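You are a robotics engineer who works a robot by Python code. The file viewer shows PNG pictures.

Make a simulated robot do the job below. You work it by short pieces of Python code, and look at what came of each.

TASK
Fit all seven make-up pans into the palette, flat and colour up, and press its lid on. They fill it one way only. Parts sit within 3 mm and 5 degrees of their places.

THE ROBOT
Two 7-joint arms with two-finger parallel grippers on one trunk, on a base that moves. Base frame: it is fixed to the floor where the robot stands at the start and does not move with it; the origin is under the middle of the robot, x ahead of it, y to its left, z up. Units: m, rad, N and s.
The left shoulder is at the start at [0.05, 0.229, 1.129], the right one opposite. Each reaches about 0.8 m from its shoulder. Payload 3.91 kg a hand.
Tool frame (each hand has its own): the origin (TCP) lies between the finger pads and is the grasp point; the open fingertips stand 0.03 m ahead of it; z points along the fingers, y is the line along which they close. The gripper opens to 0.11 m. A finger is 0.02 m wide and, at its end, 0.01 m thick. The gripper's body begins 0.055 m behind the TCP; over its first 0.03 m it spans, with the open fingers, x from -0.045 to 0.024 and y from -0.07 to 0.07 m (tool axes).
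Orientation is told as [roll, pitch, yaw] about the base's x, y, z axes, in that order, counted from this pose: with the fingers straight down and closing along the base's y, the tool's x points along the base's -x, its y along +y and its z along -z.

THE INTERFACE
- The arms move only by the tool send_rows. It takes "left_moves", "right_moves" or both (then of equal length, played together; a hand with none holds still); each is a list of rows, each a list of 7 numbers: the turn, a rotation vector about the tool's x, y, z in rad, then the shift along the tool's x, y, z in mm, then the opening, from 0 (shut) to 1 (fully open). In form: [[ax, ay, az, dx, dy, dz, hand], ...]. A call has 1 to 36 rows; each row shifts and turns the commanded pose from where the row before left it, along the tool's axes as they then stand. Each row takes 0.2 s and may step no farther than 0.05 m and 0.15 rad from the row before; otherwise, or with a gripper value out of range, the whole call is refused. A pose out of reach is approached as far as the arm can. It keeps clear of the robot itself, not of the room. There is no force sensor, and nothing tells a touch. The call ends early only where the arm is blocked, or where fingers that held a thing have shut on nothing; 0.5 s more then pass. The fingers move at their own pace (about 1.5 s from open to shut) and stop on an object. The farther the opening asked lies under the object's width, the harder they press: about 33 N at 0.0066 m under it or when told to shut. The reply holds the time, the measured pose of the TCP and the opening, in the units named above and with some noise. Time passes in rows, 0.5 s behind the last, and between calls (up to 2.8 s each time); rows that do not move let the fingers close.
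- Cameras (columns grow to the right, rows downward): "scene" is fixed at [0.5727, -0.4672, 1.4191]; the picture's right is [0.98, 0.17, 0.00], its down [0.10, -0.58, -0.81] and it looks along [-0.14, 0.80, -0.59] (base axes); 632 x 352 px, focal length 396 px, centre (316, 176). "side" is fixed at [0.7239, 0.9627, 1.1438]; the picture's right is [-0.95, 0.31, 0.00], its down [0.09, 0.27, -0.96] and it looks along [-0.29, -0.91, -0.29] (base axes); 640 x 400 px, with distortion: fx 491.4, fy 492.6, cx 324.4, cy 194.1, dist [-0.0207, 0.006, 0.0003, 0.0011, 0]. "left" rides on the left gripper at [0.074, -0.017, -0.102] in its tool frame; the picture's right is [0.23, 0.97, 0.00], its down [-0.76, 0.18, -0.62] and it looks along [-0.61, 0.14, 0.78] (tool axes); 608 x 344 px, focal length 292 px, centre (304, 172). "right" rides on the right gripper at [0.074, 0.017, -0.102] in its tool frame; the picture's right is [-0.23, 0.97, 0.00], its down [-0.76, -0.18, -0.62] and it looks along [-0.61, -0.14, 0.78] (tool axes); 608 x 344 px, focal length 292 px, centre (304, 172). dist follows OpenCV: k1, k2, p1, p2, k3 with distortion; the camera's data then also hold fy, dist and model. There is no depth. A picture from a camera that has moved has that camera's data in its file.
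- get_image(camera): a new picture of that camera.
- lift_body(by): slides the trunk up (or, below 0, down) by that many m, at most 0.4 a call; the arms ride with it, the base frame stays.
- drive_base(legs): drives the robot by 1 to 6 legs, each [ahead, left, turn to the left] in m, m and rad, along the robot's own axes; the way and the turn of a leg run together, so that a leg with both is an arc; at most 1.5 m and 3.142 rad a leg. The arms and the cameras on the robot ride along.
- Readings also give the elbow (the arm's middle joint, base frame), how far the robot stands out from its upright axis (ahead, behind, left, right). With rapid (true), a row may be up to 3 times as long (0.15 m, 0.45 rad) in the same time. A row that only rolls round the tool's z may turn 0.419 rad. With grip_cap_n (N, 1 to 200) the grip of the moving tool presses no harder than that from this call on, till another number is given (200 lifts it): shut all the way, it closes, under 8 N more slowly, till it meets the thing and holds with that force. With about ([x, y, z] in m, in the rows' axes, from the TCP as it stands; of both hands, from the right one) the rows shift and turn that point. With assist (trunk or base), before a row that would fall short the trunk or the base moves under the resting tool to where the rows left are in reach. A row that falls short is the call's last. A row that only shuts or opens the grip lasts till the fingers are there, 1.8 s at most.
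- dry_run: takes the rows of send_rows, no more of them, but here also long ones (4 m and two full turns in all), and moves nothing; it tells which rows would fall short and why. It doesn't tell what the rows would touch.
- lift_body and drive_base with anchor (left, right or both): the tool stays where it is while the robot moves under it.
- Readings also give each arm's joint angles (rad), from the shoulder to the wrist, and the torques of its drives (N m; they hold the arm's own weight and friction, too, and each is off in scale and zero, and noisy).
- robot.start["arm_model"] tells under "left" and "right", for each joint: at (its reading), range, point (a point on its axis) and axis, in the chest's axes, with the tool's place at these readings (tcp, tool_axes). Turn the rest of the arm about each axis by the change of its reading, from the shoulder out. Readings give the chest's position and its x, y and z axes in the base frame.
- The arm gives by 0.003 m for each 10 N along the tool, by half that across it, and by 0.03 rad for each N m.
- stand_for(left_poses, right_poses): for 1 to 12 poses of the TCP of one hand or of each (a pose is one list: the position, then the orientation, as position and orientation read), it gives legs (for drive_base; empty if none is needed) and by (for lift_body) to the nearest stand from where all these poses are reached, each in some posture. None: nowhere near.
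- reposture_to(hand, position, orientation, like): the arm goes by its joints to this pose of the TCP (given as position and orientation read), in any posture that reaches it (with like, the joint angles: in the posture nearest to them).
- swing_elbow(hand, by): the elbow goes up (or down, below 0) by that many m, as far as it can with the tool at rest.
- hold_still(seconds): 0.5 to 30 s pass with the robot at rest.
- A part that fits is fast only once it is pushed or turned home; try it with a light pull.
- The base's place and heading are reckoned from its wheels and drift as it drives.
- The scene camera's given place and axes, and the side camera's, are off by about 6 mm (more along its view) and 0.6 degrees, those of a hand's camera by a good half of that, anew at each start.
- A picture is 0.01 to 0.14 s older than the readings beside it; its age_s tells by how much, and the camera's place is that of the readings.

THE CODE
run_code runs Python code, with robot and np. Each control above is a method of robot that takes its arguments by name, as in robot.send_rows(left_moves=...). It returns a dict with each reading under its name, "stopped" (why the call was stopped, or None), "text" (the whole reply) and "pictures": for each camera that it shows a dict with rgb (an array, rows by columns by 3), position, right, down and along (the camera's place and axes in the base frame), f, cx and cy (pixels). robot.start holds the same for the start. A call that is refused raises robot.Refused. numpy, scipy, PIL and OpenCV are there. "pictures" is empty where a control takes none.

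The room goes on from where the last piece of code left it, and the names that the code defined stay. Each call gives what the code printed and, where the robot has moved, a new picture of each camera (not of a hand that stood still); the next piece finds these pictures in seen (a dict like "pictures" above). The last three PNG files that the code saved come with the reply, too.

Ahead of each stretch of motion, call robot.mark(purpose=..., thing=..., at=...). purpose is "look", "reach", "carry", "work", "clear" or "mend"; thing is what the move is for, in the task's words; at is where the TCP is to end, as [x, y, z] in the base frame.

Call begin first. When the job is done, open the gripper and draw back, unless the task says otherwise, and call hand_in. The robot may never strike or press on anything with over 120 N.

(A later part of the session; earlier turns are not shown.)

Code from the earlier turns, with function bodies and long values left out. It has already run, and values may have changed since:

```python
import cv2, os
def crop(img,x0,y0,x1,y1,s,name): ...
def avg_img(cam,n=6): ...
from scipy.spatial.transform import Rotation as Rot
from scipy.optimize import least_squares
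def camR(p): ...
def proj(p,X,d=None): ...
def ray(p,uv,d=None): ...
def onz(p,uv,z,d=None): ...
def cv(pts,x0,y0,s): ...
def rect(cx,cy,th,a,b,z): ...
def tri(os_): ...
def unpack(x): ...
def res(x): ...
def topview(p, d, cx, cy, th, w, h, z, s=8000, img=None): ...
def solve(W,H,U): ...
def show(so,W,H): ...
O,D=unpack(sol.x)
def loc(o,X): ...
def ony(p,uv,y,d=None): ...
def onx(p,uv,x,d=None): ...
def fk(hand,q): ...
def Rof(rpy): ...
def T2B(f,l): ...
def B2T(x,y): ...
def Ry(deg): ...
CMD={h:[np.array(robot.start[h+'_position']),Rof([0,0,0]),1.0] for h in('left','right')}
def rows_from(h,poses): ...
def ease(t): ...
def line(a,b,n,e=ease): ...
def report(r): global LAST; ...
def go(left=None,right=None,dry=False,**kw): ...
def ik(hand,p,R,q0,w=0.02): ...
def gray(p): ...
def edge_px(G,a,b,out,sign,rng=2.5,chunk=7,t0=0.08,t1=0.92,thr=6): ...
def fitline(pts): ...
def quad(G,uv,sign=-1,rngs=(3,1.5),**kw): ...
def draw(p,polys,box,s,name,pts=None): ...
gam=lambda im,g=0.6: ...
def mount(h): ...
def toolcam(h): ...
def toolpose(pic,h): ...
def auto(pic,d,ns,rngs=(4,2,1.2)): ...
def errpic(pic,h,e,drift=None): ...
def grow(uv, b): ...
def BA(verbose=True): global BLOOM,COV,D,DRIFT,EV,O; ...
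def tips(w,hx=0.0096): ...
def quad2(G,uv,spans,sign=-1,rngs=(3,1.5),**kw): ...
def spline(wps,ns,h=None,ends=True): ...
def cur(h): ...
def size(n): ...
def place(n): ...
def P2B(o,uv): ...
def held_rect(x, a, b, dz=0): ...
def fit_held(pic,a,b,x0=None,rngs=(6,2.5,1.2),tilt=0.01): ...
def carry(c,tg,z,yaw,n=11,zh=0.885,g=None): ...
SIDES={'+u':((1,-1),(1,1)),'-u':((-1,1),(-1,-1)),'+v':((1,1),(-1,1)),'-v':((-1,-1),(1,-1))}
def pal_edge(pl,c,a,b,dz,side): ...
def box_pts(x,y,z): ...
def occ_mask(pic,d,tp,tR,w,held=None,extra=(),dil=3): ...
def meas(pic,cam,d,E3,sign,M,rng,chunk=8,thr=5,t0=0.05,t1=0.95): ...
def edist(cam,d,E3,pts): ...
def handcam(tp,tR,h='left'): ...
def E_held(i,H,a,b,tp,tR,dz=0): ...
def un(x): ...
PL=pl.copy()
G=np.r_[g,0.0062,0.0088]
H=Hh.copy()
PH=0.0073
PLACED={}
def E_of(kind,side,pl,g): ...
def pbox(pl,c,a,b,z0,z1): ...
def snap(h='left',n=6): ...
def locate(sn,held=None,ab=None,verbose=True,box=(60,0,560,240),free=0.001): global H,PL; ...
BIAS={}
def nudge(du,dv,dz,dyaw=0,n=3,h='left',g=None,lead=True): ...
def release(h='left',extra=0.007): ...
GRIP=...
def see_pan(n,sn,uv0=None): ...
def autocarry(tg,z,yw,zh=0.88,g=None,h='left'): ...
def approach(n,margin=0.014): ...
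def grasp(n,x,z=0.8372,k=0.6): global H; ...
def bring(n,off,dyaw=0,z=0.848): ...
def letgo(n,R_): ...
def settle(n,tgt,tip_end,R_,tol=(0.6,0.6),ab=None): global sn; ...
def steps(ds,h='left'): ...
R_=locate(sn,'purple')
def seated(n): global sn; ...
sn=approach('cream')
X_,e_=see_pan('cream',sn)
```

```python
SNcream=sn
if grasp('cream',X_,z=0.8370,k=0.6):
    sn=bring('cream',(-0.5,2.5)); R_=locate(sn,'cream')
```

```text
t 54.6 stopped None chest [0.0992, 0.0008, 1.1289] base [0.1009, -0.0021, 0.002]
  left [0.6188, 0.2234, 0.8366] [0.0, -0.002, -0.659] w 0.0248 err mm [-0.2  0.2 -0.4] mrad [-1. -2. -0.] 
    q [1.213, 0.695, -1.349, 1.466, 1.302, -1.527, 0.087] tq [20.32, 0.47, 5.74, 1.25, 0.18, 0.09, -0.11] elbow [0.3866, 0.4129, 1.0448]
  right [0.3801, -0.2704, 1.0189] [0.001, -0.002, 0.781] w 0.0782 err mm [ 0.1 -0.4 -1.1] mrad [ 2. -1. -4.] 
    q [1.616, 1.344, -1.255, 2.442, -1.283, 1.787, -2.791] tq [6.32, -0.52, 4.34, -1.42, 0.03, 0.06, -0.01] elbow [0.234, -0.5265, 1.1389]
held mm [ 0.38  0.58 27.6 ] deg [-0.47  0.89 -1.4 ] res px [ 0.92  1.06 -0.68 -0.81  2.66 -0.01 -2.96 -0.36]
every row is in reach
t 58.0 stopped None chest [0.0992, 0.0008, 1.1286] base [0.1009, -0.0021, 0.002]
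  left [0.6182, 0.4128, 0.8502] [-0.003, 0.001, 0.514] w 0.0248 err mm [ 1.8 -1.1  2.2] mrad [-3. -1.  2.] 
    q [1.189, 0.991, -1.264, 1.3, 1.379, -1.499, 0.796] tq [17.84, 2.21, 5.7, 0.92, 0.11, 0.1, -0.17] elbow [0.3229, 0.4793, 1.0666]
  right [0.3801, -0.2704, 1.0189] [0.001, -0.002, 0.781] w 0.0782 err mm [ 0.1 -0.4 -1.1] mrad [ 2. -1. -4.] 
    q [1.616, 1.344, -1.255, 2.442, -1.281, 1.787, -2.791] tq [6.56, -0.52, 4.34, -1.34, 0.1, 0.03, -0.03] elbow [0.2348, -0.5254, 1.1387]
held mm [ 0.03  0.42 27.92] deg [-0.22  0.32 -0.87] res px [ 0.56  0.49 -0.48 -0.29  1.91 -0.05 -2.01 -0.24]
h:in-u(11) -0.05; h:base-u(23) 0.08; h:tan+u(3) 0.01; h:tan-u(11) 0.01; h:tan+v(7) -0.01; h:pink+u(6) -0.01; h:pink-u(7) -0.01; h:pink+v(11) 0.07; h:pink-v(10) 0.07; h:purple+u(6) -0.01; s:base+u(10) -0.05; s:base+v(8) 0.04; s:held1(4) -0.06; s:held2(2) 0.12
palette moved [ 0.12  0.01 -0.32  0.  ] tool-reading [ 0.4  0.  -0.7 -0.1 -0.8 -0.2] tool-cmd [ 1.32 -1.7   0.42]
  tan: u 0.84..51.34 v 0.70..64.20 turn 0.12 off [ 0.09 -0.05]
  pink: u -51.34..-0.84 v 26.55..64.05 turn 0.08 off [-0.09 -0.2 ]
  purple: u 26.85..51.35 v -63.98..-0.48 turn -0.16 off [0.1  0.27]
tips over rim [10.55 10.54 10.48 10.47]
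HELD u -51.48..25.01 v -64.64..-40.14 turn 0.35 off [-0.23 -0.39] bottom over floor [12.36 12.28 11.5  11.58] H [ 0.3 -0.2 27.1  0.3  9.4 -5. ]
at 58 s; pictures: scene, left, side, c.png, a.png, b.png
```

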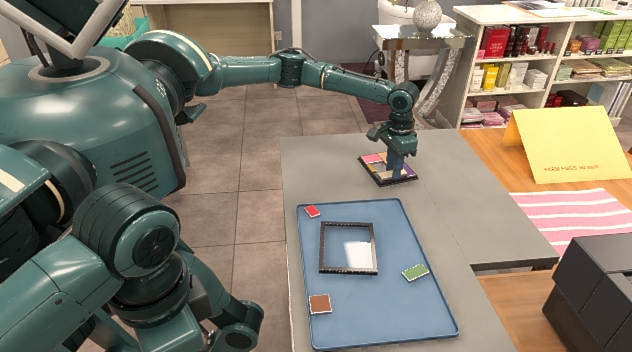

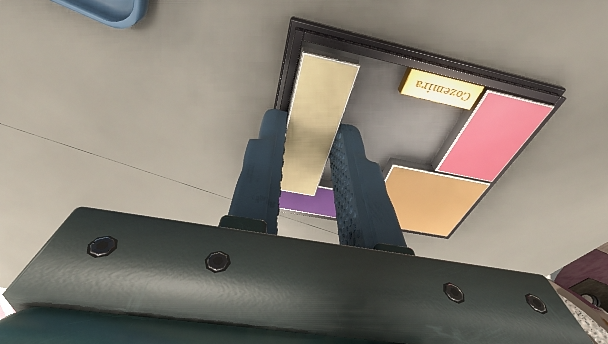

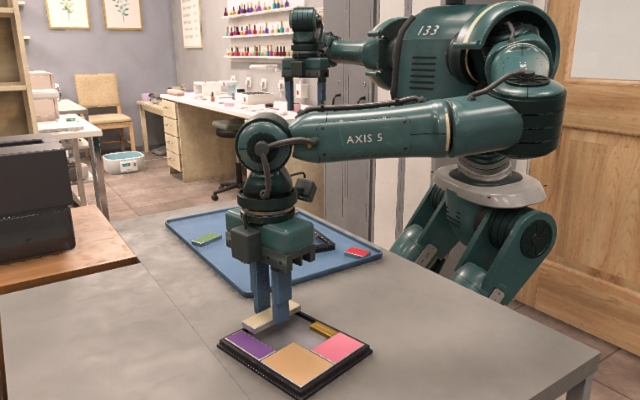

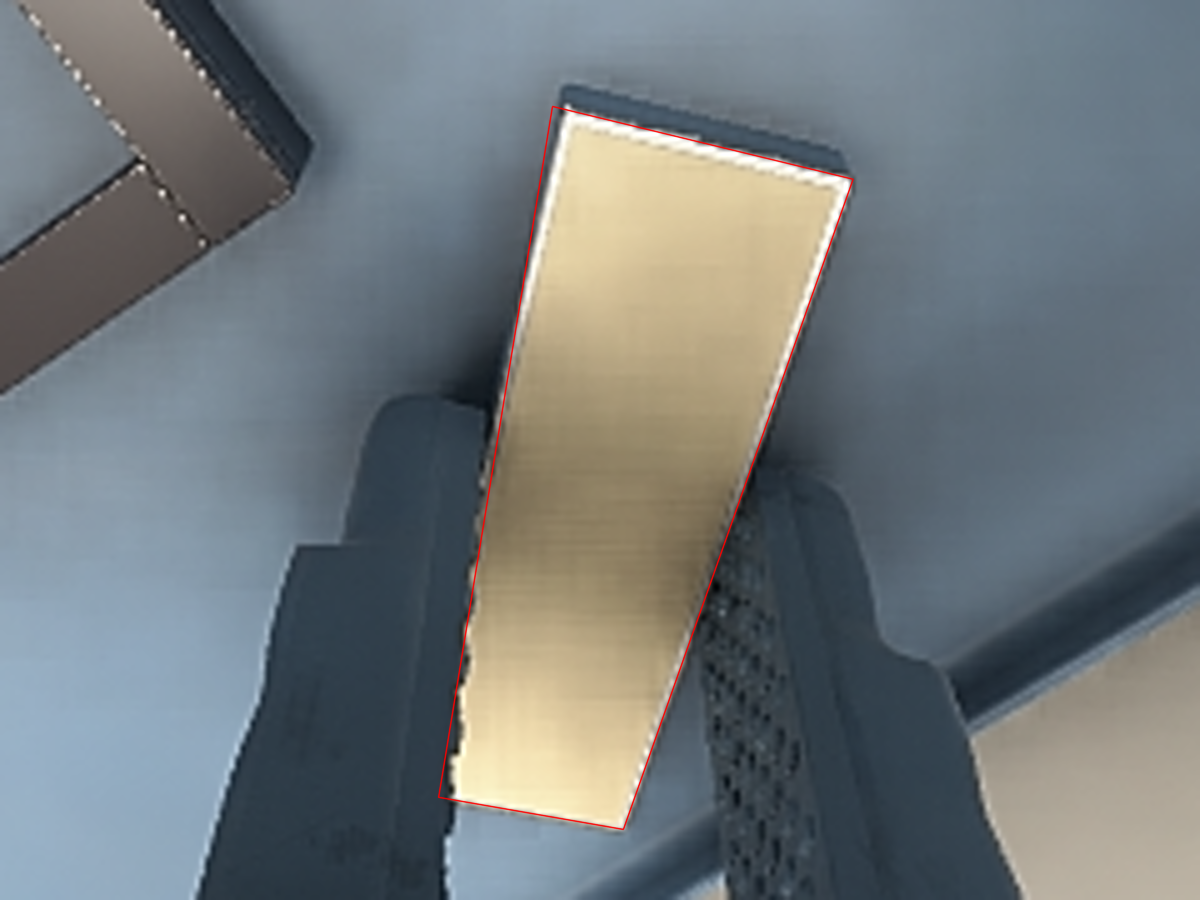

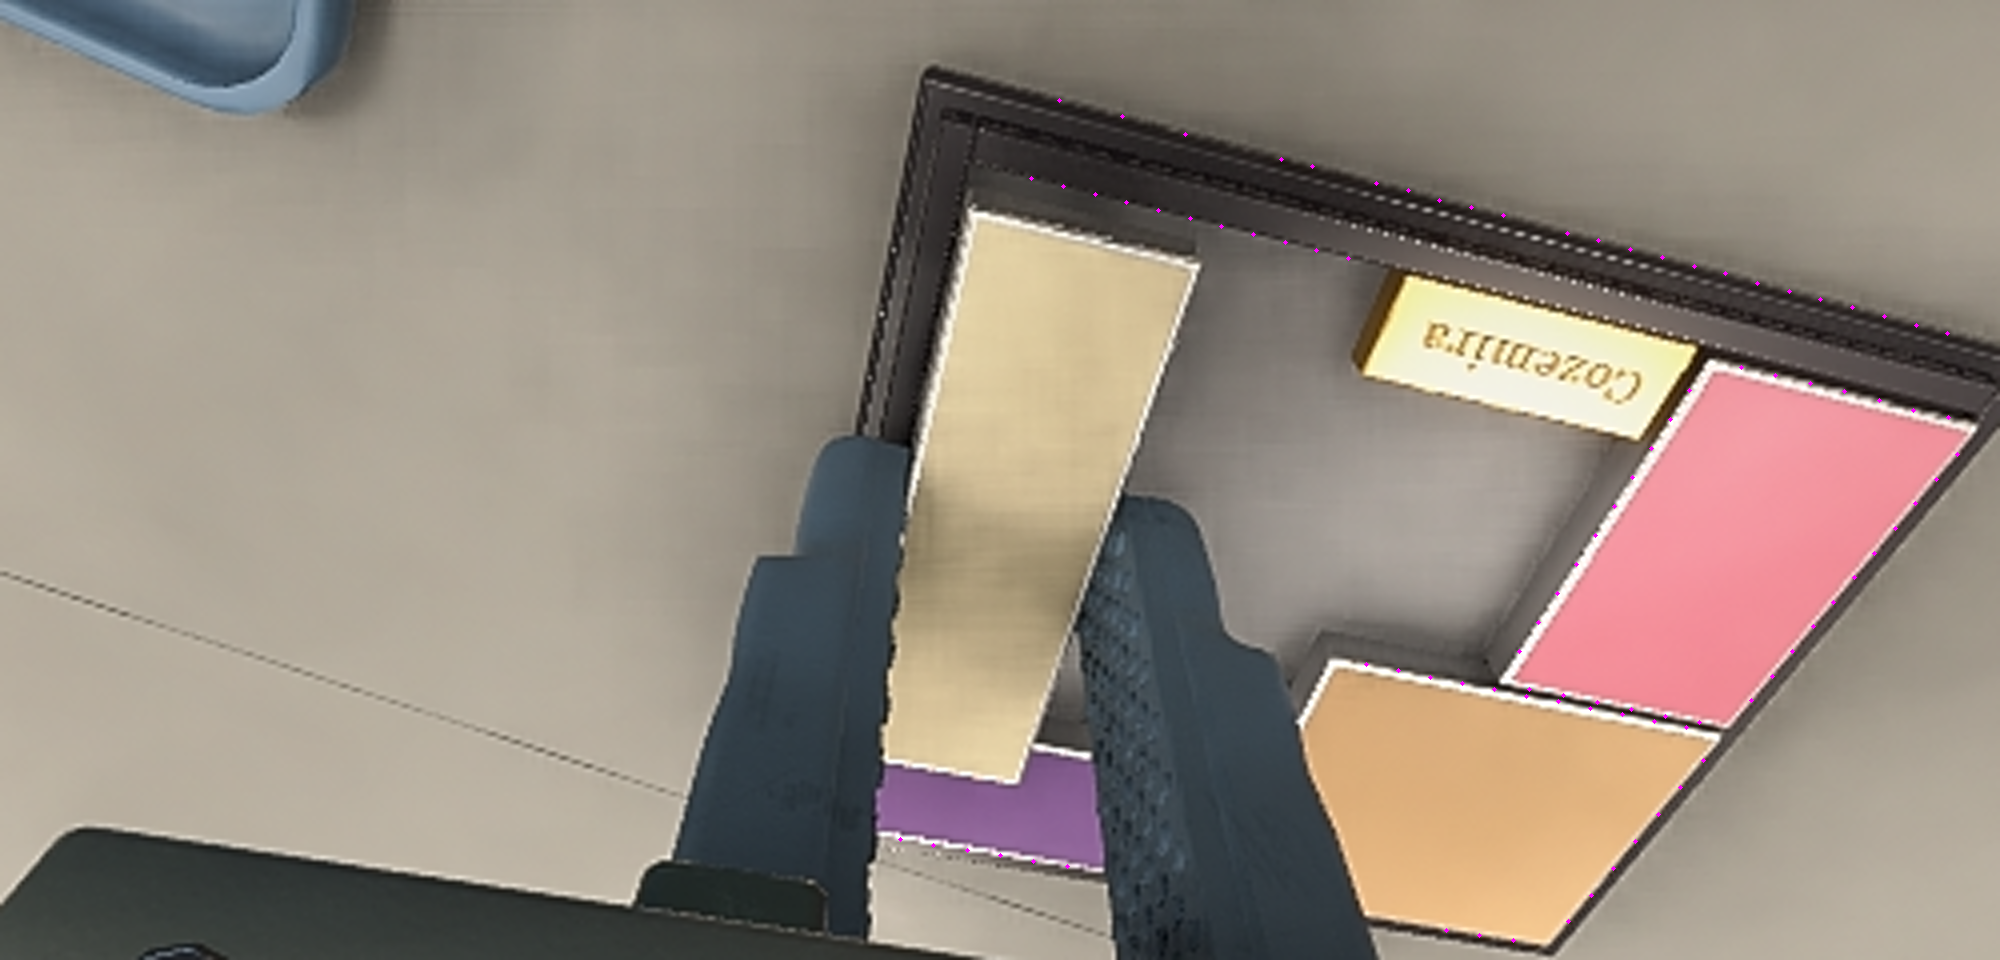

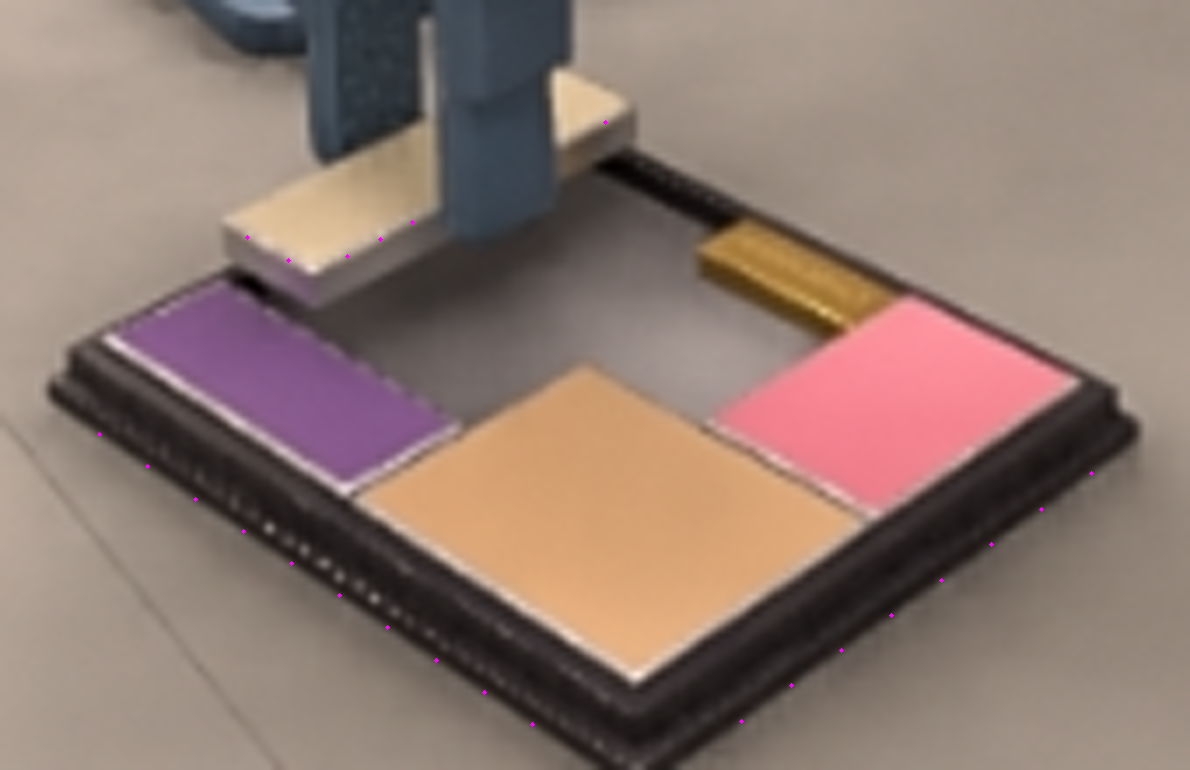

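```python
I3=np.eye(3); Z3=np.zeros(3)
def held_res(x,a,b,HP,tilt=0.01):
    tc=toolcam('left'); r=[]
    for i,pts in enumerate(HP):
        if len(pts): r+=list((edist(tc,D['left'],E_held(i,x,a,b,Z3,I3),pts)-0.3)/0.2/np.sqrt(max(1,len(pts)/3)))
    return np.r_[r,x[3]/0.004,x[4]/tilt,(x[1]-0.0002)/0.0002,x[5]/0.003]
def fit_held(pic,a,b,x0=None,rngs=(6,2.5,1.2),tilt=0.01):
    x=np.array([0,0.0002,0.028,0,0,0]) if x0 is None else np.array(x0); tc=toolcam('left')
    for rng in rngs:
        sp=[(0.08,0.92),(0.05,0.95),(0.08,0.92 if b>0.045 else 0.8),(0.05 if b>0.045 else 0.5+0.0105/a,0.96)]
        HP=[meas(pic,tc,D['left'],E_held(i,x,a,b,Z3,I3),-1,None,rng,chunk=6,t0=sp[i][0],t1=sp[i][1]) for i in range(4)]
        x=least_squares(held_res,x,args=(a,b,HP,tilt),x_scale='jac',loss='soft_l1').x
    print('held mm',(x[:3]*1000).round(2),'deg',np.degrees(x[3:]).round(2),'res',[(len(p),round(float((edist(tc,D['left'],E_held(i,x,a,b,Z3,I3),p)-0.3).mean()),2)) if len(p) else 0 for i,p in enumerate(HP)])
    fit_held.HP=HP
    return x,proj(tc,held_rect(x,a,b),D['left'])
def E_of(kind,side,pl,g):
    if kind=='floor': return pal_edge(pl,(0,0),g[0],g[1],-g[2],side)
    if kind=='in': return pal_edge(pl,(0,0),g[0],g[1],0,side)
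    if kind=='out': return pal_edge(pl,(0,0),g[0]+2*g[3],g[1]+2*g[3],0,side)
    if kind=='ledge': return pal_edge(pl,(0,0),g[0]+2*g[4],g[1]+2*g[4],-g[2],side)
    if kind=='base': return pal_edge(pl,(0,0),g[0]+2*g[4],g[1]+2*g[4],-g[5],side)
    if kind=='gold': return pal_edge(pl,(-0.0459,0.0063),0.0126,0.0381,0,side)
SNAPS=[]
def locate(sn,held=None,ab=None,verbose=True,box=(60,0,560,240),free=0.0003):
    global PL,H
    S,F,tp0,tR0,w=sn['S'],sn['F'],sn['tp'],sn['tR'],sn['w']; pn=list(PLACED)
    if held:
        a_,b_=ab or size(held); H,q=fit_held(S,a_,b_,H,rngs=(2,1.2)); HP=fit_held.HP
    def un(x): return x[:4],tp0+x[4:7],Rot.from_rotvec(x[7:10]).as_matrix()@tR0,x[10:16],{n:x[16+3*i:19+3*i] for i,n in enumerate(pn)}
    x=np.r_[PL,0.0008,0,0,np.zeros(3),H,np.concatenate([PLACED[n] for n in pn]) if pn else []]; xi=x.copy()
    def EE(k,s,st):
        pl,tp,tR,Hh,pp=st
        if k=='held': return E_held(s,Hh,a_,b_,tp,tR)
        if k in pp: return pal_edge(pl,pp[k],*size(k),PH-G[2],s)
        return E_of(k,s,pl,G)
    for rng in(4,3,2,1.2):
        st=un(x); pl,tp,tR,Hh,pp=st; FE=[]
        for v,pic,cam,d in(('h',S,dict(handcam(tp,tR),rgb=S['rgb']),D['left']),('s',F,F,D['side'])):
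            hd=(Hh,a_,b_) if held else None
            M0=occ_mask(cam,d,tp,tR,w,hd)
            ex=[pbox(pl,pp[n],*size(n),-G[2],0.002) for n in pn]
            M2=np.maximum(M0,occ_mask(cam,d,tp,tR,w,hd,ex,dil=1))
            M1=occ_mask(cam,d,tp,tR,w,hd,ex+[pbox(pl,(-0.0457,0.0065),0.013,0.039,-G[2],0)])
            cu,cv_=loc(pl,cam['position'])[0]/1000; hz=cam['position'][2]-pl[3]; rr=rng if v=='h' else min(rng,2)
            def add(k,s,sg,M,bias=0,r=rr,**kw):
                pts=meas(pic,cam,d,EE(k,s,st),sg,M,r,**kw)
                if len(pts)>=2: FE.append((v,k,s,pts,bias))
            for s,ins in(('+u',G[0]/2-cu),('-u',G[0]/2+cu),('+v',G[1]/2-cv_),('-v',G[1]/2+cv_)):
                t=ins/hz
                if t>0.16: add('floor',s,-1,M1)
                if t<-0.03: add('in',s,-1,M1)
                if t>0.45: add('out',s,1,M2 if v=='h' else M1)
                elif -0.08<t<0.3: add('ledge',s,1,M1)
                elif t<-0.08: add('base',s,1,M1)
            if v=='h':
                add('gold','+u',-1,M2,0.3,thr=15); add('gold','-u',-1,M2,0.3,thr=15); add('gold','+v',-1,M2,0.3,thr=15,t0=0.15,t1=0.85,chunk=5)
                for n in pn:
                    for s in SIDES: add(n,s,-1,M0,0.3,r=min(rng,3),thr=8)
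            elif held:
                Mf=occ_mask(cam,d,tp,tR,w,None,dil=2)
                for i in range(4):
                    E=EE('held',i,st)
                    if (E[2]-E[0])@(F['position']-E[0])>0: add('held',i,-1,Mf,0.45,chunk=5)
        def f(x,show=False):
            st=un(x); pl,tp,tR,Hh,pp=st; r=[]; hc=handcam(tp,tR); out=[]
            for v,k,s,pts,bias in FE:
                e=(edist(hc,D['left'],EE(k,s,st),pts) if v=='h' else edist(F,D['side'],EE(k,s,st),pts))-bias-BIAS.get((v,k,s),0)
                out.append(f'{v}:{k}{s}({len(e)}) {e.mean():.2f}')
                r+=list(e/(0.5 if((v=='h' and k in('ledge','base','gold')) or k=='held') else 0.25)/np.sqrt(max(1,len(e)/3)))
            if show: print('; '.join(out))
            if held: r+=list(held_res(Hh,a_,b_,HP,0.015))
            return np.r_[r,(x[:4]-xi[:4])/[0.001,0.001,0.01,0.00005],(x[4:7]-xi[4:7])/0.001,x[7:10]/0.002,(x[10:16]-xi[10:16])/0.05,(x[16:]-xi[16:])/np.tile([free,free,free*20],len(pn))]
        x=least_squares(f,x,loss='soft_l1',x_scale='jac',max_nfev=10).x
    f(x,verbose); st=un(x); pl,tp,tR,Hh,pp=st
    print('palette moved',((pl-PL)*1000).round(2),'tool-reading',(x[4:10]*1000).round(1),'tool-cmd',((tp-sn['cmd'][0])*1000).round(2))
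    PL=pl.copy()
    for n in pn:
        PLACED[n]=pp[n].copy(); a,b=size(n); c=pp[n]
        print(f'  {n}: u {1e3*(c[0]-a/2):.2f}..{1e3*(c[0]+a/2):.2f} v {1e3*(c[1]-b/2):.2f}..{1e3*(c[1]+b/2):.2f} turn {np.degrees(c[2]):.2f} off',((c[:2]-place(n))*1000).round(2))
    T=tips(w)@tR.T+tp; print('tips over rim',((T[:,2]-pl[3])*1000).round(2))
    out=dict(tp=tp,tR=tR,tipz=(T[:,2]-pl[3]).mean())
    if held:
        Xh=held_rect(Hh,a_,b_)@tR.T+tp; L=loc(pl,Xh); e=L[2]-L[1]; th=np.degrees(np.arctan2(e[1],e[0])); th=(th+45)%90-45; H=Hh.copy()
        out.update(uv=L.mean(0)/1000,th=th,top=(Xh[:,2]-pl[3]).mean()); Ls=np.sort(L,0)
        print(f'HELD u {Ls[:2,0].mean():.2f}..{Ls[2:,0].mean():.2f} v {Ls[:2,1].mean():.2f}..{Ls[2:,1].mean():.2f} turn {th:.2f} off',(L.mean(0)-place(held)*1000).round(2),'bottom over floor',((Xh[:,2]-pl[3]-PH+G[2])*1000).round(2),'H',(Hh*1000).round(1))
    draw(S,[],box,3,'a.png',pts=[p for v,k,s,pts,b in FE if v=='h' for p in pts])
    draw(F,[],(210,290,380,400),6,'b.png',pts=[p for v,k,s,pts,b in FE if v=='s' for p in pts])
    SNAPS.append((sn,out))
    return out
PLACED['tan']=np.r_[place('tan')+[0.0004,0.0005],0.001]; PLACED['pink']=np.r_[place('pink')+[0.0002,0.0004],-0.002]; PLACED['purple']=np.r_[place('purple')+[0.0003,0.00027],-0.003]
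H=np.array([0.0002,0.0002,0.028,0,0,0])
R_=locate(sn,'cream')
```

```text
held mm [-0.03  0.06 28.01] deg [0.02 0.1  0.04] res [(8, 0.03), (20, -0.02), (5, 0.01), (7, 0.01)]
h:out+u(8) -0.03; h:in-u(11) 0.01; h:base-u(22) 0.14; h:out+v(20) -0.14; h:ledge-v(10) -0.09; h:gold+u(8) -0.24; h:gold-u(8) -0.70; h:tan+u(3) 0.07; h:tan-u(11) 0.06; h:tan+v(7) 0.04; h:pink+u(6) 0.14; h:pink-u(7) 0.13; h:pink+v(10) 0.21; h:pink-v(10) 0.15; h:purple+u(6) 0.02; s:base+u(10) -0.02; s:base+v(8) 0.07; s:held1(4) -0.33; s:held2(2) 0.06
palette moved [-0.01 -0.05  0.51  0.  ] tool-reading [ 0.1  0.2 -0.1 -0.9  0.4 -0.2] tool-cmd [ 1.05 -1.48  0.96]
  tan: u 1.08..51.58 v 1.48..64.98 turn 0.01 off [0.33 0.73]
  pink: u -51.24..-0.74 v 27.37..64.87 turn -0.03 off [0.01 0.62]
  purple: u 27.13..51.63 v -63.98..-0.48 turn -0.16 off [0.38 0.27]
tips over rim [11.11 11.07 11.03 10.99]
HELD u -51.38..25.11 v -64.11..-39.61 turn -0.03 off [-0.14  0.14] bottom over floor [12.09 12.01 11.49 11.57] H [ 0.1  0.  27.8  0.3  4.7  1.1]
at 58 s; pictures: a.png, b.png
```

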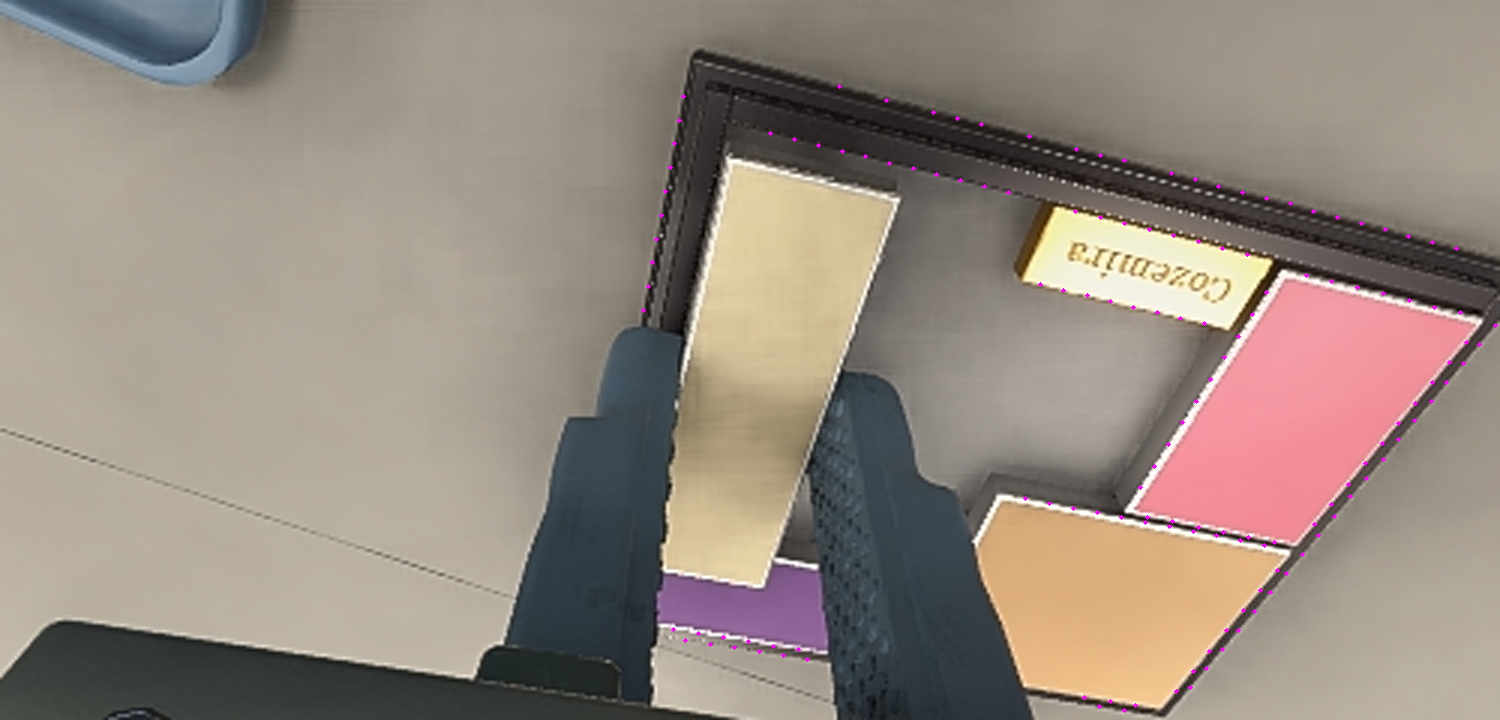

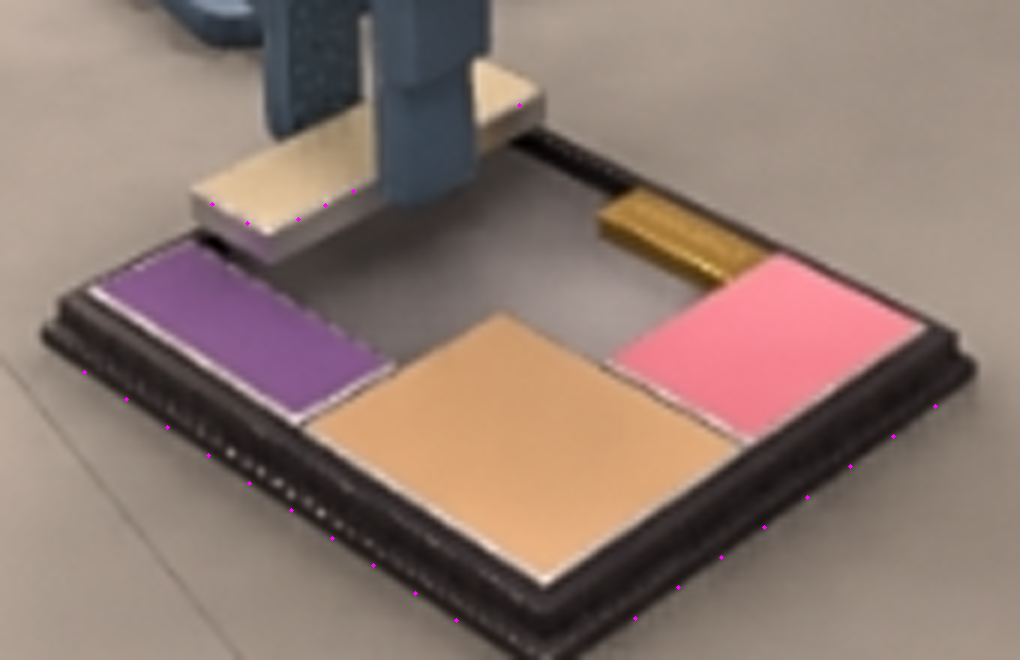

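```python
BIAS[('h','gold','-u')]=-0.6; BIAS[('h','gold','+u')]=-0.2
def off(n): return (R_['uv']-place(n))*1000
go(left=nudge(0.5,0.2,-3.9,0,n=2))
sn=snap(); R_=locate(sn,'cream'); o_=off('cream')
if -0.3<o_[0]<1.1 and o_[1]>-0.3 and abs(R_['th'])<0.6:
    dz=3.0-R_['tipz']*1000; du=(0.3-o_[0])*0.6; dv=-0.4-o_[1]
    go(left=steps([(du,dv*0.2,dz*0.5),(du,dv*0.5,dz*0.93),(du,dv,dz,-R_['th']*0.4)]))
    sn=snap(); R_=locate(sn,'cream')
```

```text
t 58.9 stopped None chest [0.0992, 0.0007, 1.1286] base [0.1009, -0.0021, 0.002]
  left [0.6165, 0.416, 0.8435] [-0.003, 0.001, 0.512] w 0.0248 err mm [-0.3  1.7 -0.6] mrad [-3. -1.  0.] 
    q [1.18, 0.99, -1.264, 1.295, 1.377, -1.489, 0.791] tq [18.26, 1.67, 5.61, 0.61, 0.11, 0.14, -0.12] elbow [0.3237, 0.4774, 1.0655]
  right [0.3801, -0.2704, 1.0189] [0.001, -0.002, 0.781] w 0.0782 err mm [ 0.1 -0.4 -1.1] mrad [ 2. -1. -4.] 
    q [1.616, 1.344, -1.255, 2.442, -1.281, 1.787, -2.791] tq [6.73, -0.21, 4.47, -1.12, 0.07, 0.05, 0.02] elbow [0.2348, -0.5254, 1.1387]
held mm [ 0.05  0.04 27.92] deg [0.04 0.12 0.03] res [(7, 0.11), (20, -0.02), (5, 0.01), (7, 0.01)]
h:out+u(7) 0.07; h:in-u(8) -0.05; h:base-u(21) 0.17; h:out+v(19) -0.12; h:ledge-v(9) -0.23; h:gold+u(8) -0.09; h:gold-u(8) -0.14; h:tan+u(3) 0.02; h:tan-u(11) 0.02; h:tan+v(7) 0.01; h:pink+u(6) 0.17; h:pink-u(7) 0.11; h:pink+v(11) 0.21; h:pink-v(11) 0.18; h:purple+u(6) -0.00; s:base+u(10) -0.02; s:base+v(8) 0.03; s:held1(3) -0.32; s:held2(2) 0.09
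palette moved [-0.02  0.04 -0.58  0.  ] tool-reading [ 0.8 -1.2  1.  -0.7  0.1 -0.1] tool-cmd [ 0.63 -1.15  0.41]
  tan: u 1.04..51.54 v 1.53..65.03 turn -0.03 off [0.29 0.78]
  pink: u -51.29..-0.79 v 27.39..64.89 turn -0.06 off [-0.04  0.64]
  purple: u 27.13..51.63 v -63.98..-0.48 turn -0.13 off [0.38 0.27]
tips over rim [6.64 6.61 6.59 6.55]
HELD u -51.12..25.38 v -63.46..-38.96 turn -0.07 off [0.13 0.79] bottom over floor [7.64 7.57 7.12 7.19] H [ 0.1  0.  27.7  0.5  4.1  1. ]
t 59.6 stopped None chest [0.0991, 0.0008, 1.1286] base [0.1009, -0.0021, 0.002]
  left [0.6161, 0.413, 0.8418] [-0.003, 0.001, 0.512] w 0.0248 err mm [-1.3 -0.3  1.3] mrad [-3. -1. -0.] 
    q [1.173, 0.986, -1.265, 1.292, 1.374, -1.482, 0.792] tq [18.12, 1.96, 5.55, 0.83, 0.09, 0.14, -0.1] elbow [0.3245, 0.476, 1.0616]
  right [0.38, -0.2704, 1.0189] [0.001, -0.002, 0.781] w 0.0782 err mm [ 0.  -0.4 -1.1] mrad [ 2. -1. -4.] 
    q [1.616, 1.344, -1.255, 2.442, -1.281, 1.787, -2.791] tq [6.73, -0.22, 4.34, -1.55, 0.06, 0.03, 0.01] elbow [0.2348, -0.5254, 1.1387]
held mm [ 0.06  0.04 27.91] deg [0.04 0.12 0.04] res [(7, 0.12), (20, -0.02), (5, 0.01), (7, 0.01)]
h:out+u(6) 0.10; h:in-u(6) -0.07; h:base-u(20) 0.16; h:out+v(21) -0.13; h:ledge-v(9) -0.27; h:gold+u(8) -0.12; h:gold-u(8) -0.07; h:tan+u(3) 0.01; h:tan-u(11) 0.03; h:tan+v(7) 0.00; h:pink+u(6) 0.16; h:pink-u(8) 0.12; h:pink+v(11) 0.21; h:pink-v(11) 0.18; h:purple+u(6) -0.01; s:base+u(10) -0.02; s:base+v(8) 0.03; s:held1(4) -0.19; s:held2(2) 0.25
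palette moved [-0.    0.   -0.33  0.  ] tool-reading [ 1.1  0.1 -0.1 -0.6  0.6  0. ] tool-cmd [ 0.02 -0.79  0.3 ]
  tan: u 0.94..51.44 v 1.54..65.04 turn 0.01 off [0.19 0.79]
  pink: u -51.38..-0.88 v 27.40..64.90 turn -0.12 off [-0.13  0.65]
  purple: u 27.10..51.60 v -63.98..-0.48 turn -0.12 off [0.35 0.27]
tips over rim [2.95 2.9  2.87 2.82]
HELD u -51.32..25.18 v -64.04..-39.54 turn -0.02 off [-0.07  0.21] bottom over floor [3.8  3.72 3.29 3.38] H [ 0.1  0.  27.9  0.5  2.9  0.8]
at 60 s; pictures: scene, left, side, a.png, b.png
```

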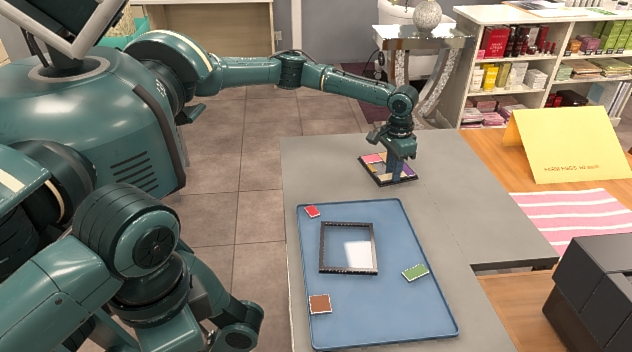

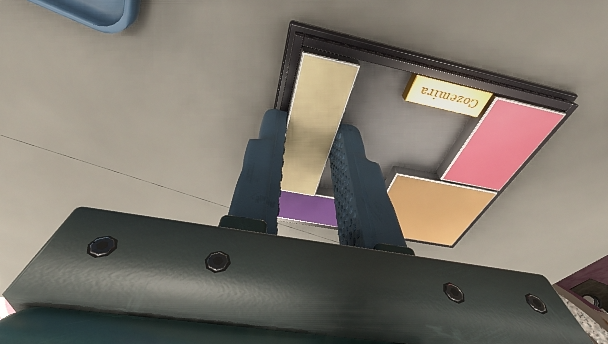

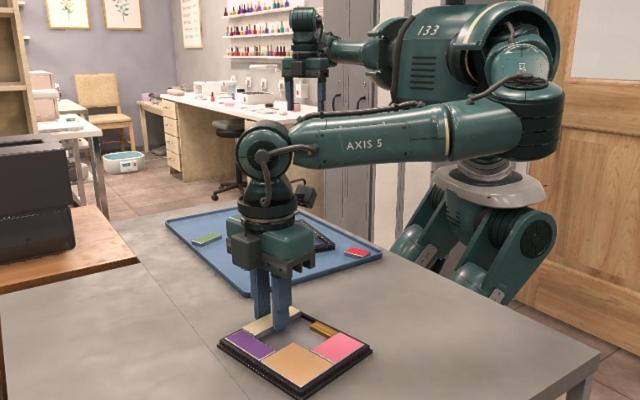

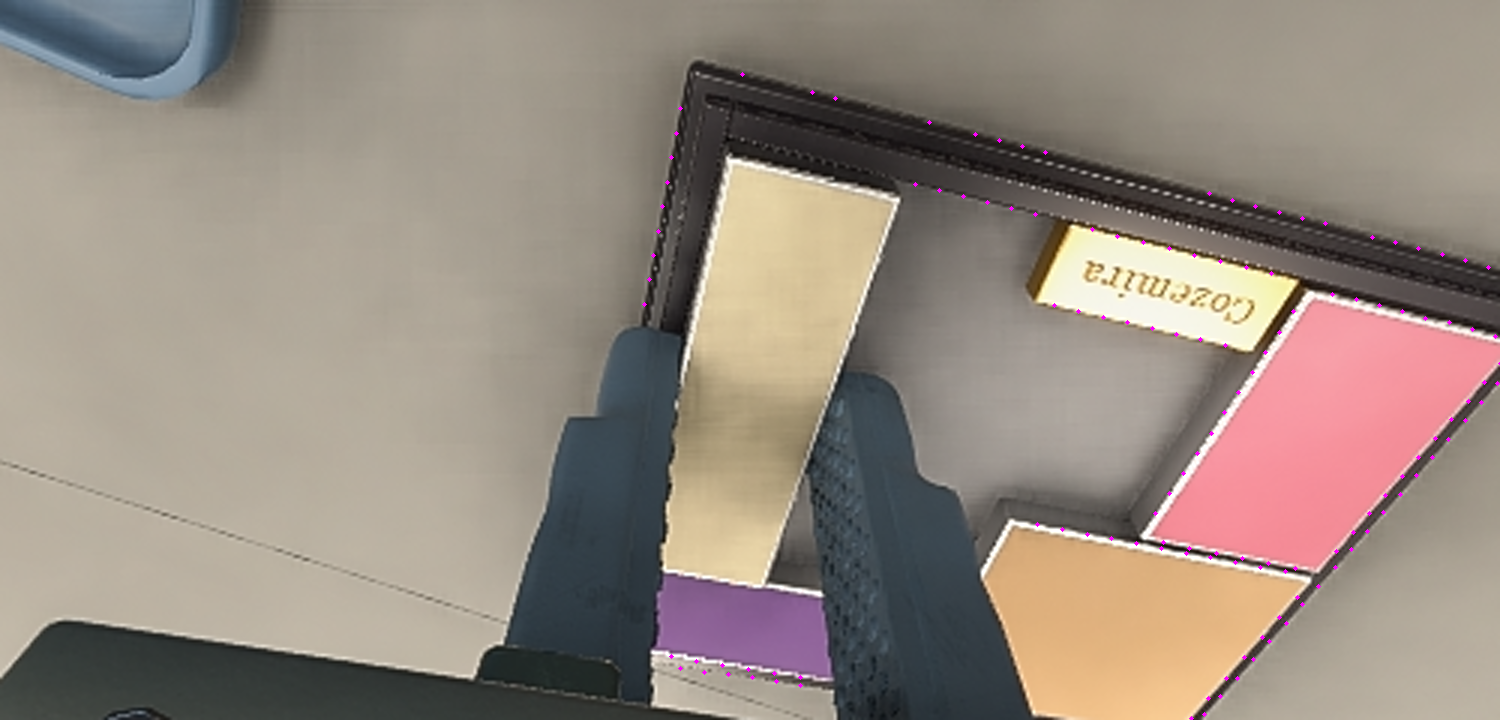

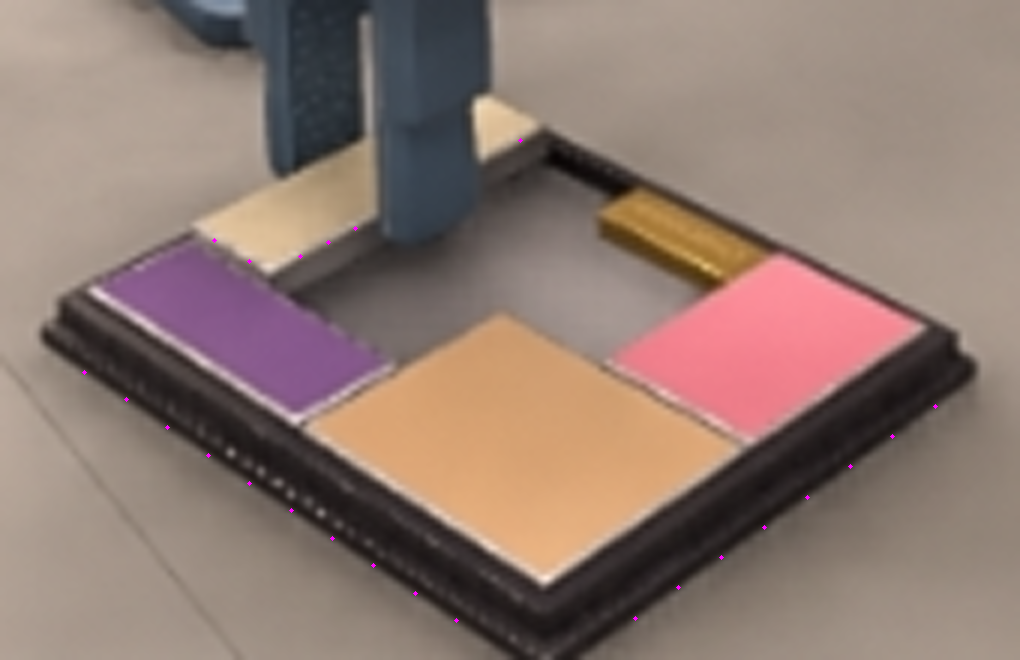

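```python
def letgo(n,R_,d=None):
    P_=[]
    if d is not None:
        go(left=steps([d])); 
    robot.mark(purpose="clear",thing=n+" make-up pan",at=CMD['left'][0].tolist())
    go(left=release())
    PLACED[n]=np.r_[R_['uv']+(np.array(d[:2])/1000 if d is not None else 0),np.radians(R_['th'])]
letgo('cream',R_,(0.1,-0.9,0))
sn=snap(); r_=locate(sn,None,free=0.001)
```

```text
t 60.0 stopped None chest [0.0991, 0.0008, 1.1286] base [0.1009, -0.0021, 0.002]
  left [0.6173, 0.4131, 0.8415] [-0.003, 0.001, 0.514] w 0.0248 err mm [-0.7  0.5  1. ] mrad [-3. -1.  2.] 
    q [1.175, 0.983, -1.265, 1.286, 1.374, -1.484, 0.791] tq [19.31, 1.22, 5.63, 1.23, 0.25, 0.27, -0.02] elbow [0.3245, 0.476, 1.0616]
  right [0.38, -0.2703, 1.0189] [0.001, -0.002, 0.781] w 0.0782 err mm [ 0.  -0.3 -1.1] mrad [ 2. -1. -4.] 
    q [1.616, 1.344, -1.255, 2.442, -1.283, 1.787, -2.791] tq [6.68, -0.25, 4.48, -1.58, 0.09, 0.04, 0.02] elbow [0.2348, -0.5254, 1.1387]
t 60.6 stopped None chest [0.0992, 0.0008, 1.1286] base [0.1009, -0.0022, 0.002]
  left [0.6179, 0.4121, 0.8407] [-0.003, 0.001, 0.512] w 0.032 err mm [-0.1 -0.5  0.2] mrad [-3. -1. -0.] 
    q [1.175, 0.981, -1.265, 1.288, 1.372, -1.484, 0.794] tq [18.18, 2.22, 5.6, 1.02, 0.17, 0.02, -0.07] elbow [0.326, 0.4756, 1.0606]
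  right [0.38, -0.2704, 1.0189] [0.001, -0.002, 0.781] w 0.0782 err mm [ 0.  -0.4 -1.1] mrad [ 2. -1. -4.] 
    q [1.616, 1.344, -1.255, 2.442, -1.281, 1.787, -2.791] tq [6.66, -0.29, 4.47, -1.15, 0.03, 0.02, 0.01] elbow [0.2348, -0.5254, 1.1387]
h:out+u(9) 0.07; h:in-u(6) -0.05; h:base-u(17) 0.11; h:out+v(21) -0.14; h:ledge-v(9) -0.32; h:gold+u(8) -0.16; h:gold-u(8) -0.04; h:tan+u(2) 0.03; h:tan-u(11) 0.01; h:tan+v(7) -0.00; h:pink+u(6) 0.20; h:pink-u(8) 0.13; h:pink+v(11) 0.21; h:pink-v(11) 0.18; h:purple+u(8) 0.12; h:purple-u(6) 0.12; h:cream+u(4) -0.05; h:cream-u(6) -0.01; h:cream+v(13) 0.01; h:cream-v(15) 0.01; s:base+u(10) -0.01; s:base+v(8) -0.00
palette moved [ 0.03 -0.1   0.1   0.  ] tool-reading [ 0.5 -0.1  0.3 -0.1  1.1 -0.1] tool-cmd [ 0.51 -1.43 -0.28]
  tan: u 0.97..51.47 v 1.55..65.05 turn 0.01 off [0.22 0.8 ]
  pink: u -51.38..-0.88 v 27.42..64.92 turn 0.06 off [-0.13  0.67]
  purple: u 27.08..51.58 v -63.98..-0.48 turn -0.02 off [0.33 0.27]
  cream: u -50.80..25.70 v -64.01..-39.51 turn -0.18 off [0.45 0.24]
tips over rim [2.35 2.31 2.31 2.27]
at 61 s; pictures: scene, left, side, a.png, b.png
```

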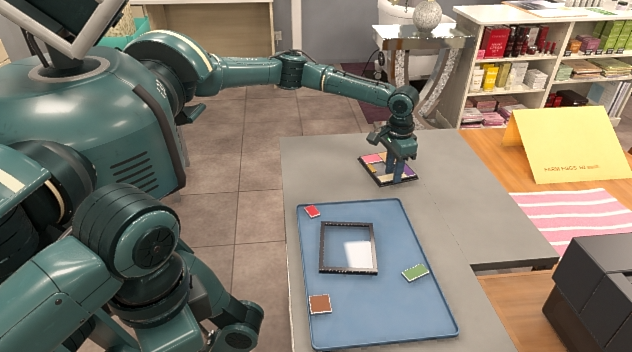

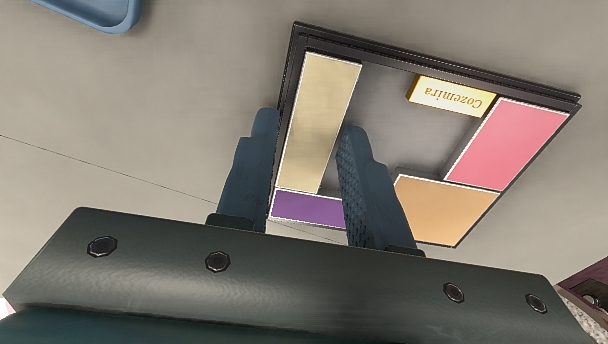

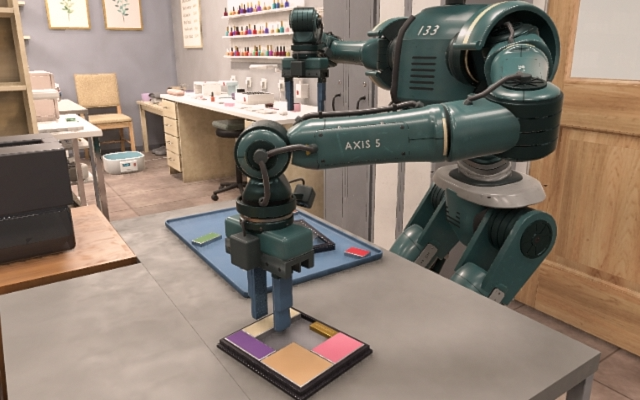

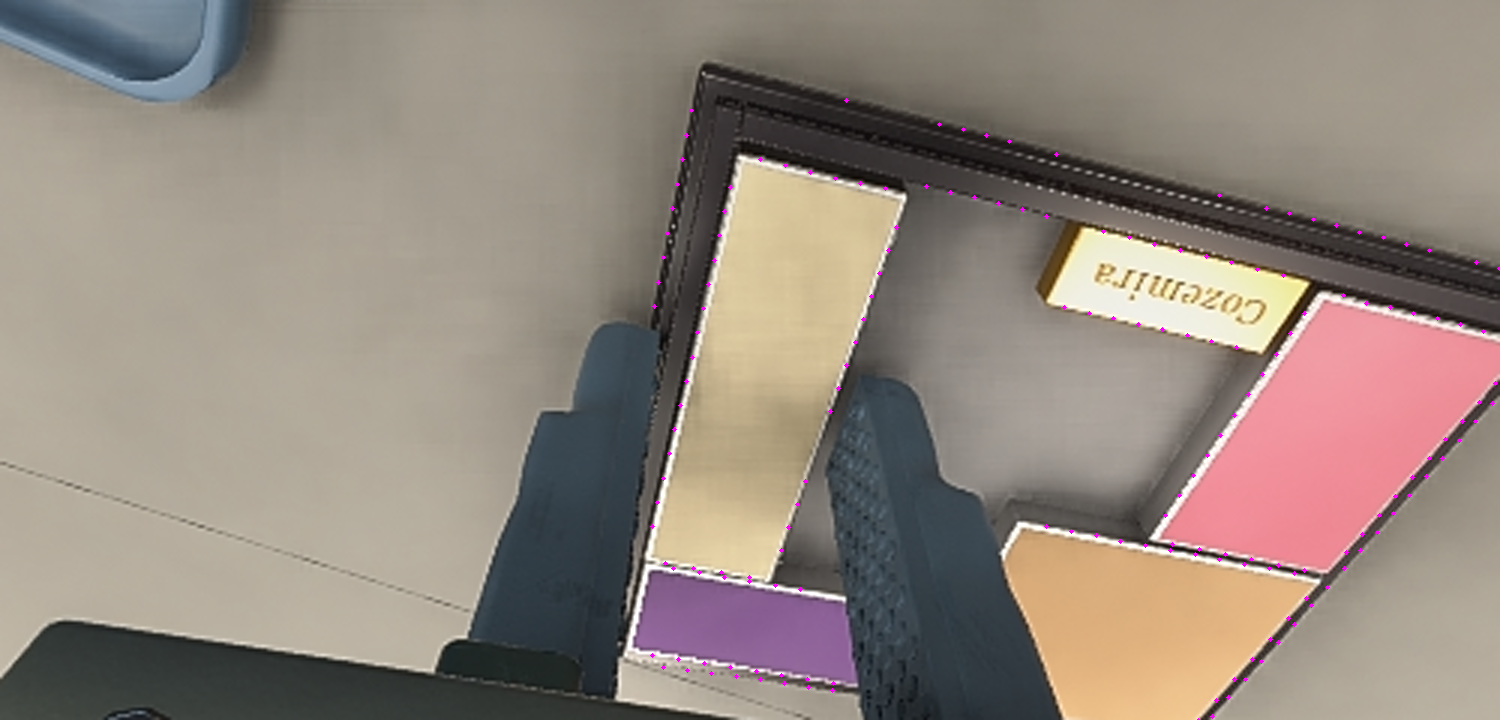

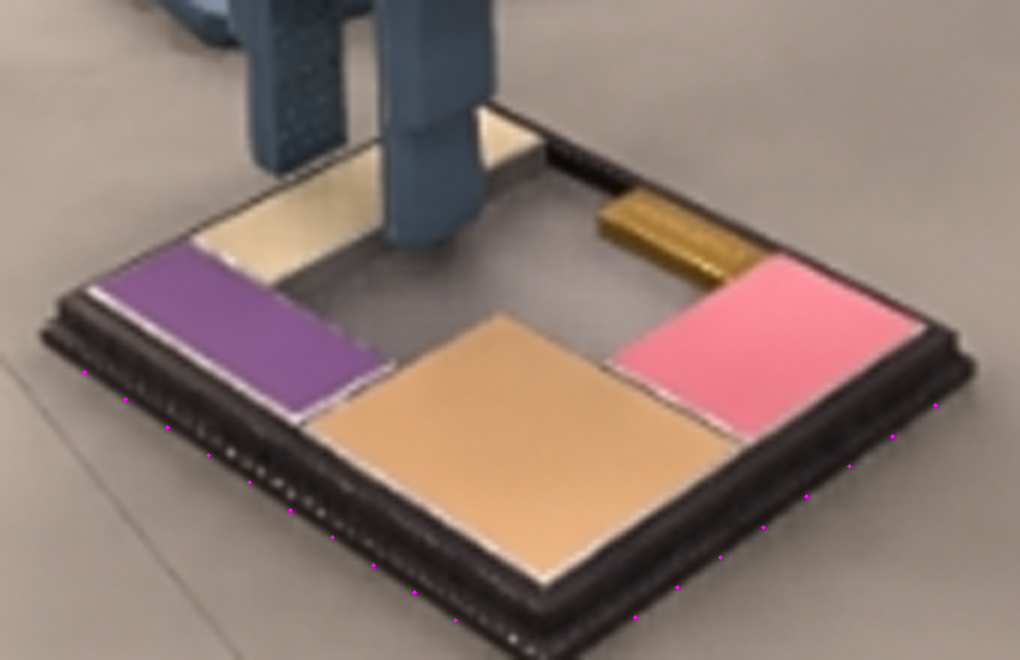

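```python
hc=handcam(r_['tp'],r_['tR'])
print('gold',loc(PL,onz(hc,cv([(1083,224),(1049,303),(1311,282),(1263,353)],60,0,3),PL[3],D['left'])).ravel(), loc(PL,onz(hc,cv([(1037,291)],60,0,3),PL[3]-G[2],D['left'])))
sn=approach('green'); X_,e_=see_pan('green',sn)
crop(sn['F']['rgb'],210,290,380,400,6,'b.png')
```

```text
gold [-52.3934 -12.2447 -39.7693 -11.5843 -52.08    26.0163 -39.6373  26.0233] [[-39.142  -11.6103]]
every row is in reach
t 63.5 stopped None chest [0.1001, 0.0002, 1.128] base [0.1009, -0.0021, 0.002]
  left [0.6695, 0.0873, 0.8492] [0.001, 0.0, 0.664] w 0.0396 err mm [-0.9 -0.9  0.2] mrad [ 1.  1. -3.] 
    q [1.279, 0.244, -1.332, 1.061, 1.241, -1.576, 1.447] tq [23.61, -0.47, 4.83, 1.48, 0.08, 0.17, -0.02] elbow [0.4448, 0.2851, 1.0437]
  right [0.3801, -0.2703, 1.0189] [0.001, -0.002, 0.781] w 0.0782 err mm [ 0.1 -0.3 -1.1] mrad [ 2. -1. -4.] 
    q [1.618, 1.342, -1.253, 2.442, -1.279, 1.789, -2.791] tq [6.25, -0.13, 4.32, -1.55, 0.07, -0.02, -0.01] elbow [0.2348, -0.5254, 1.1387]
green in tool mm [-1.79  1.83 40.27] expected [-0.93  1.14 39.02] turn -0.05 res [-0.29 -0.16  0.3   0.07  0.02  0.16 -0.02  0.03]
at 64 s; pictures: scene, left, side, a.png, b.png
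```

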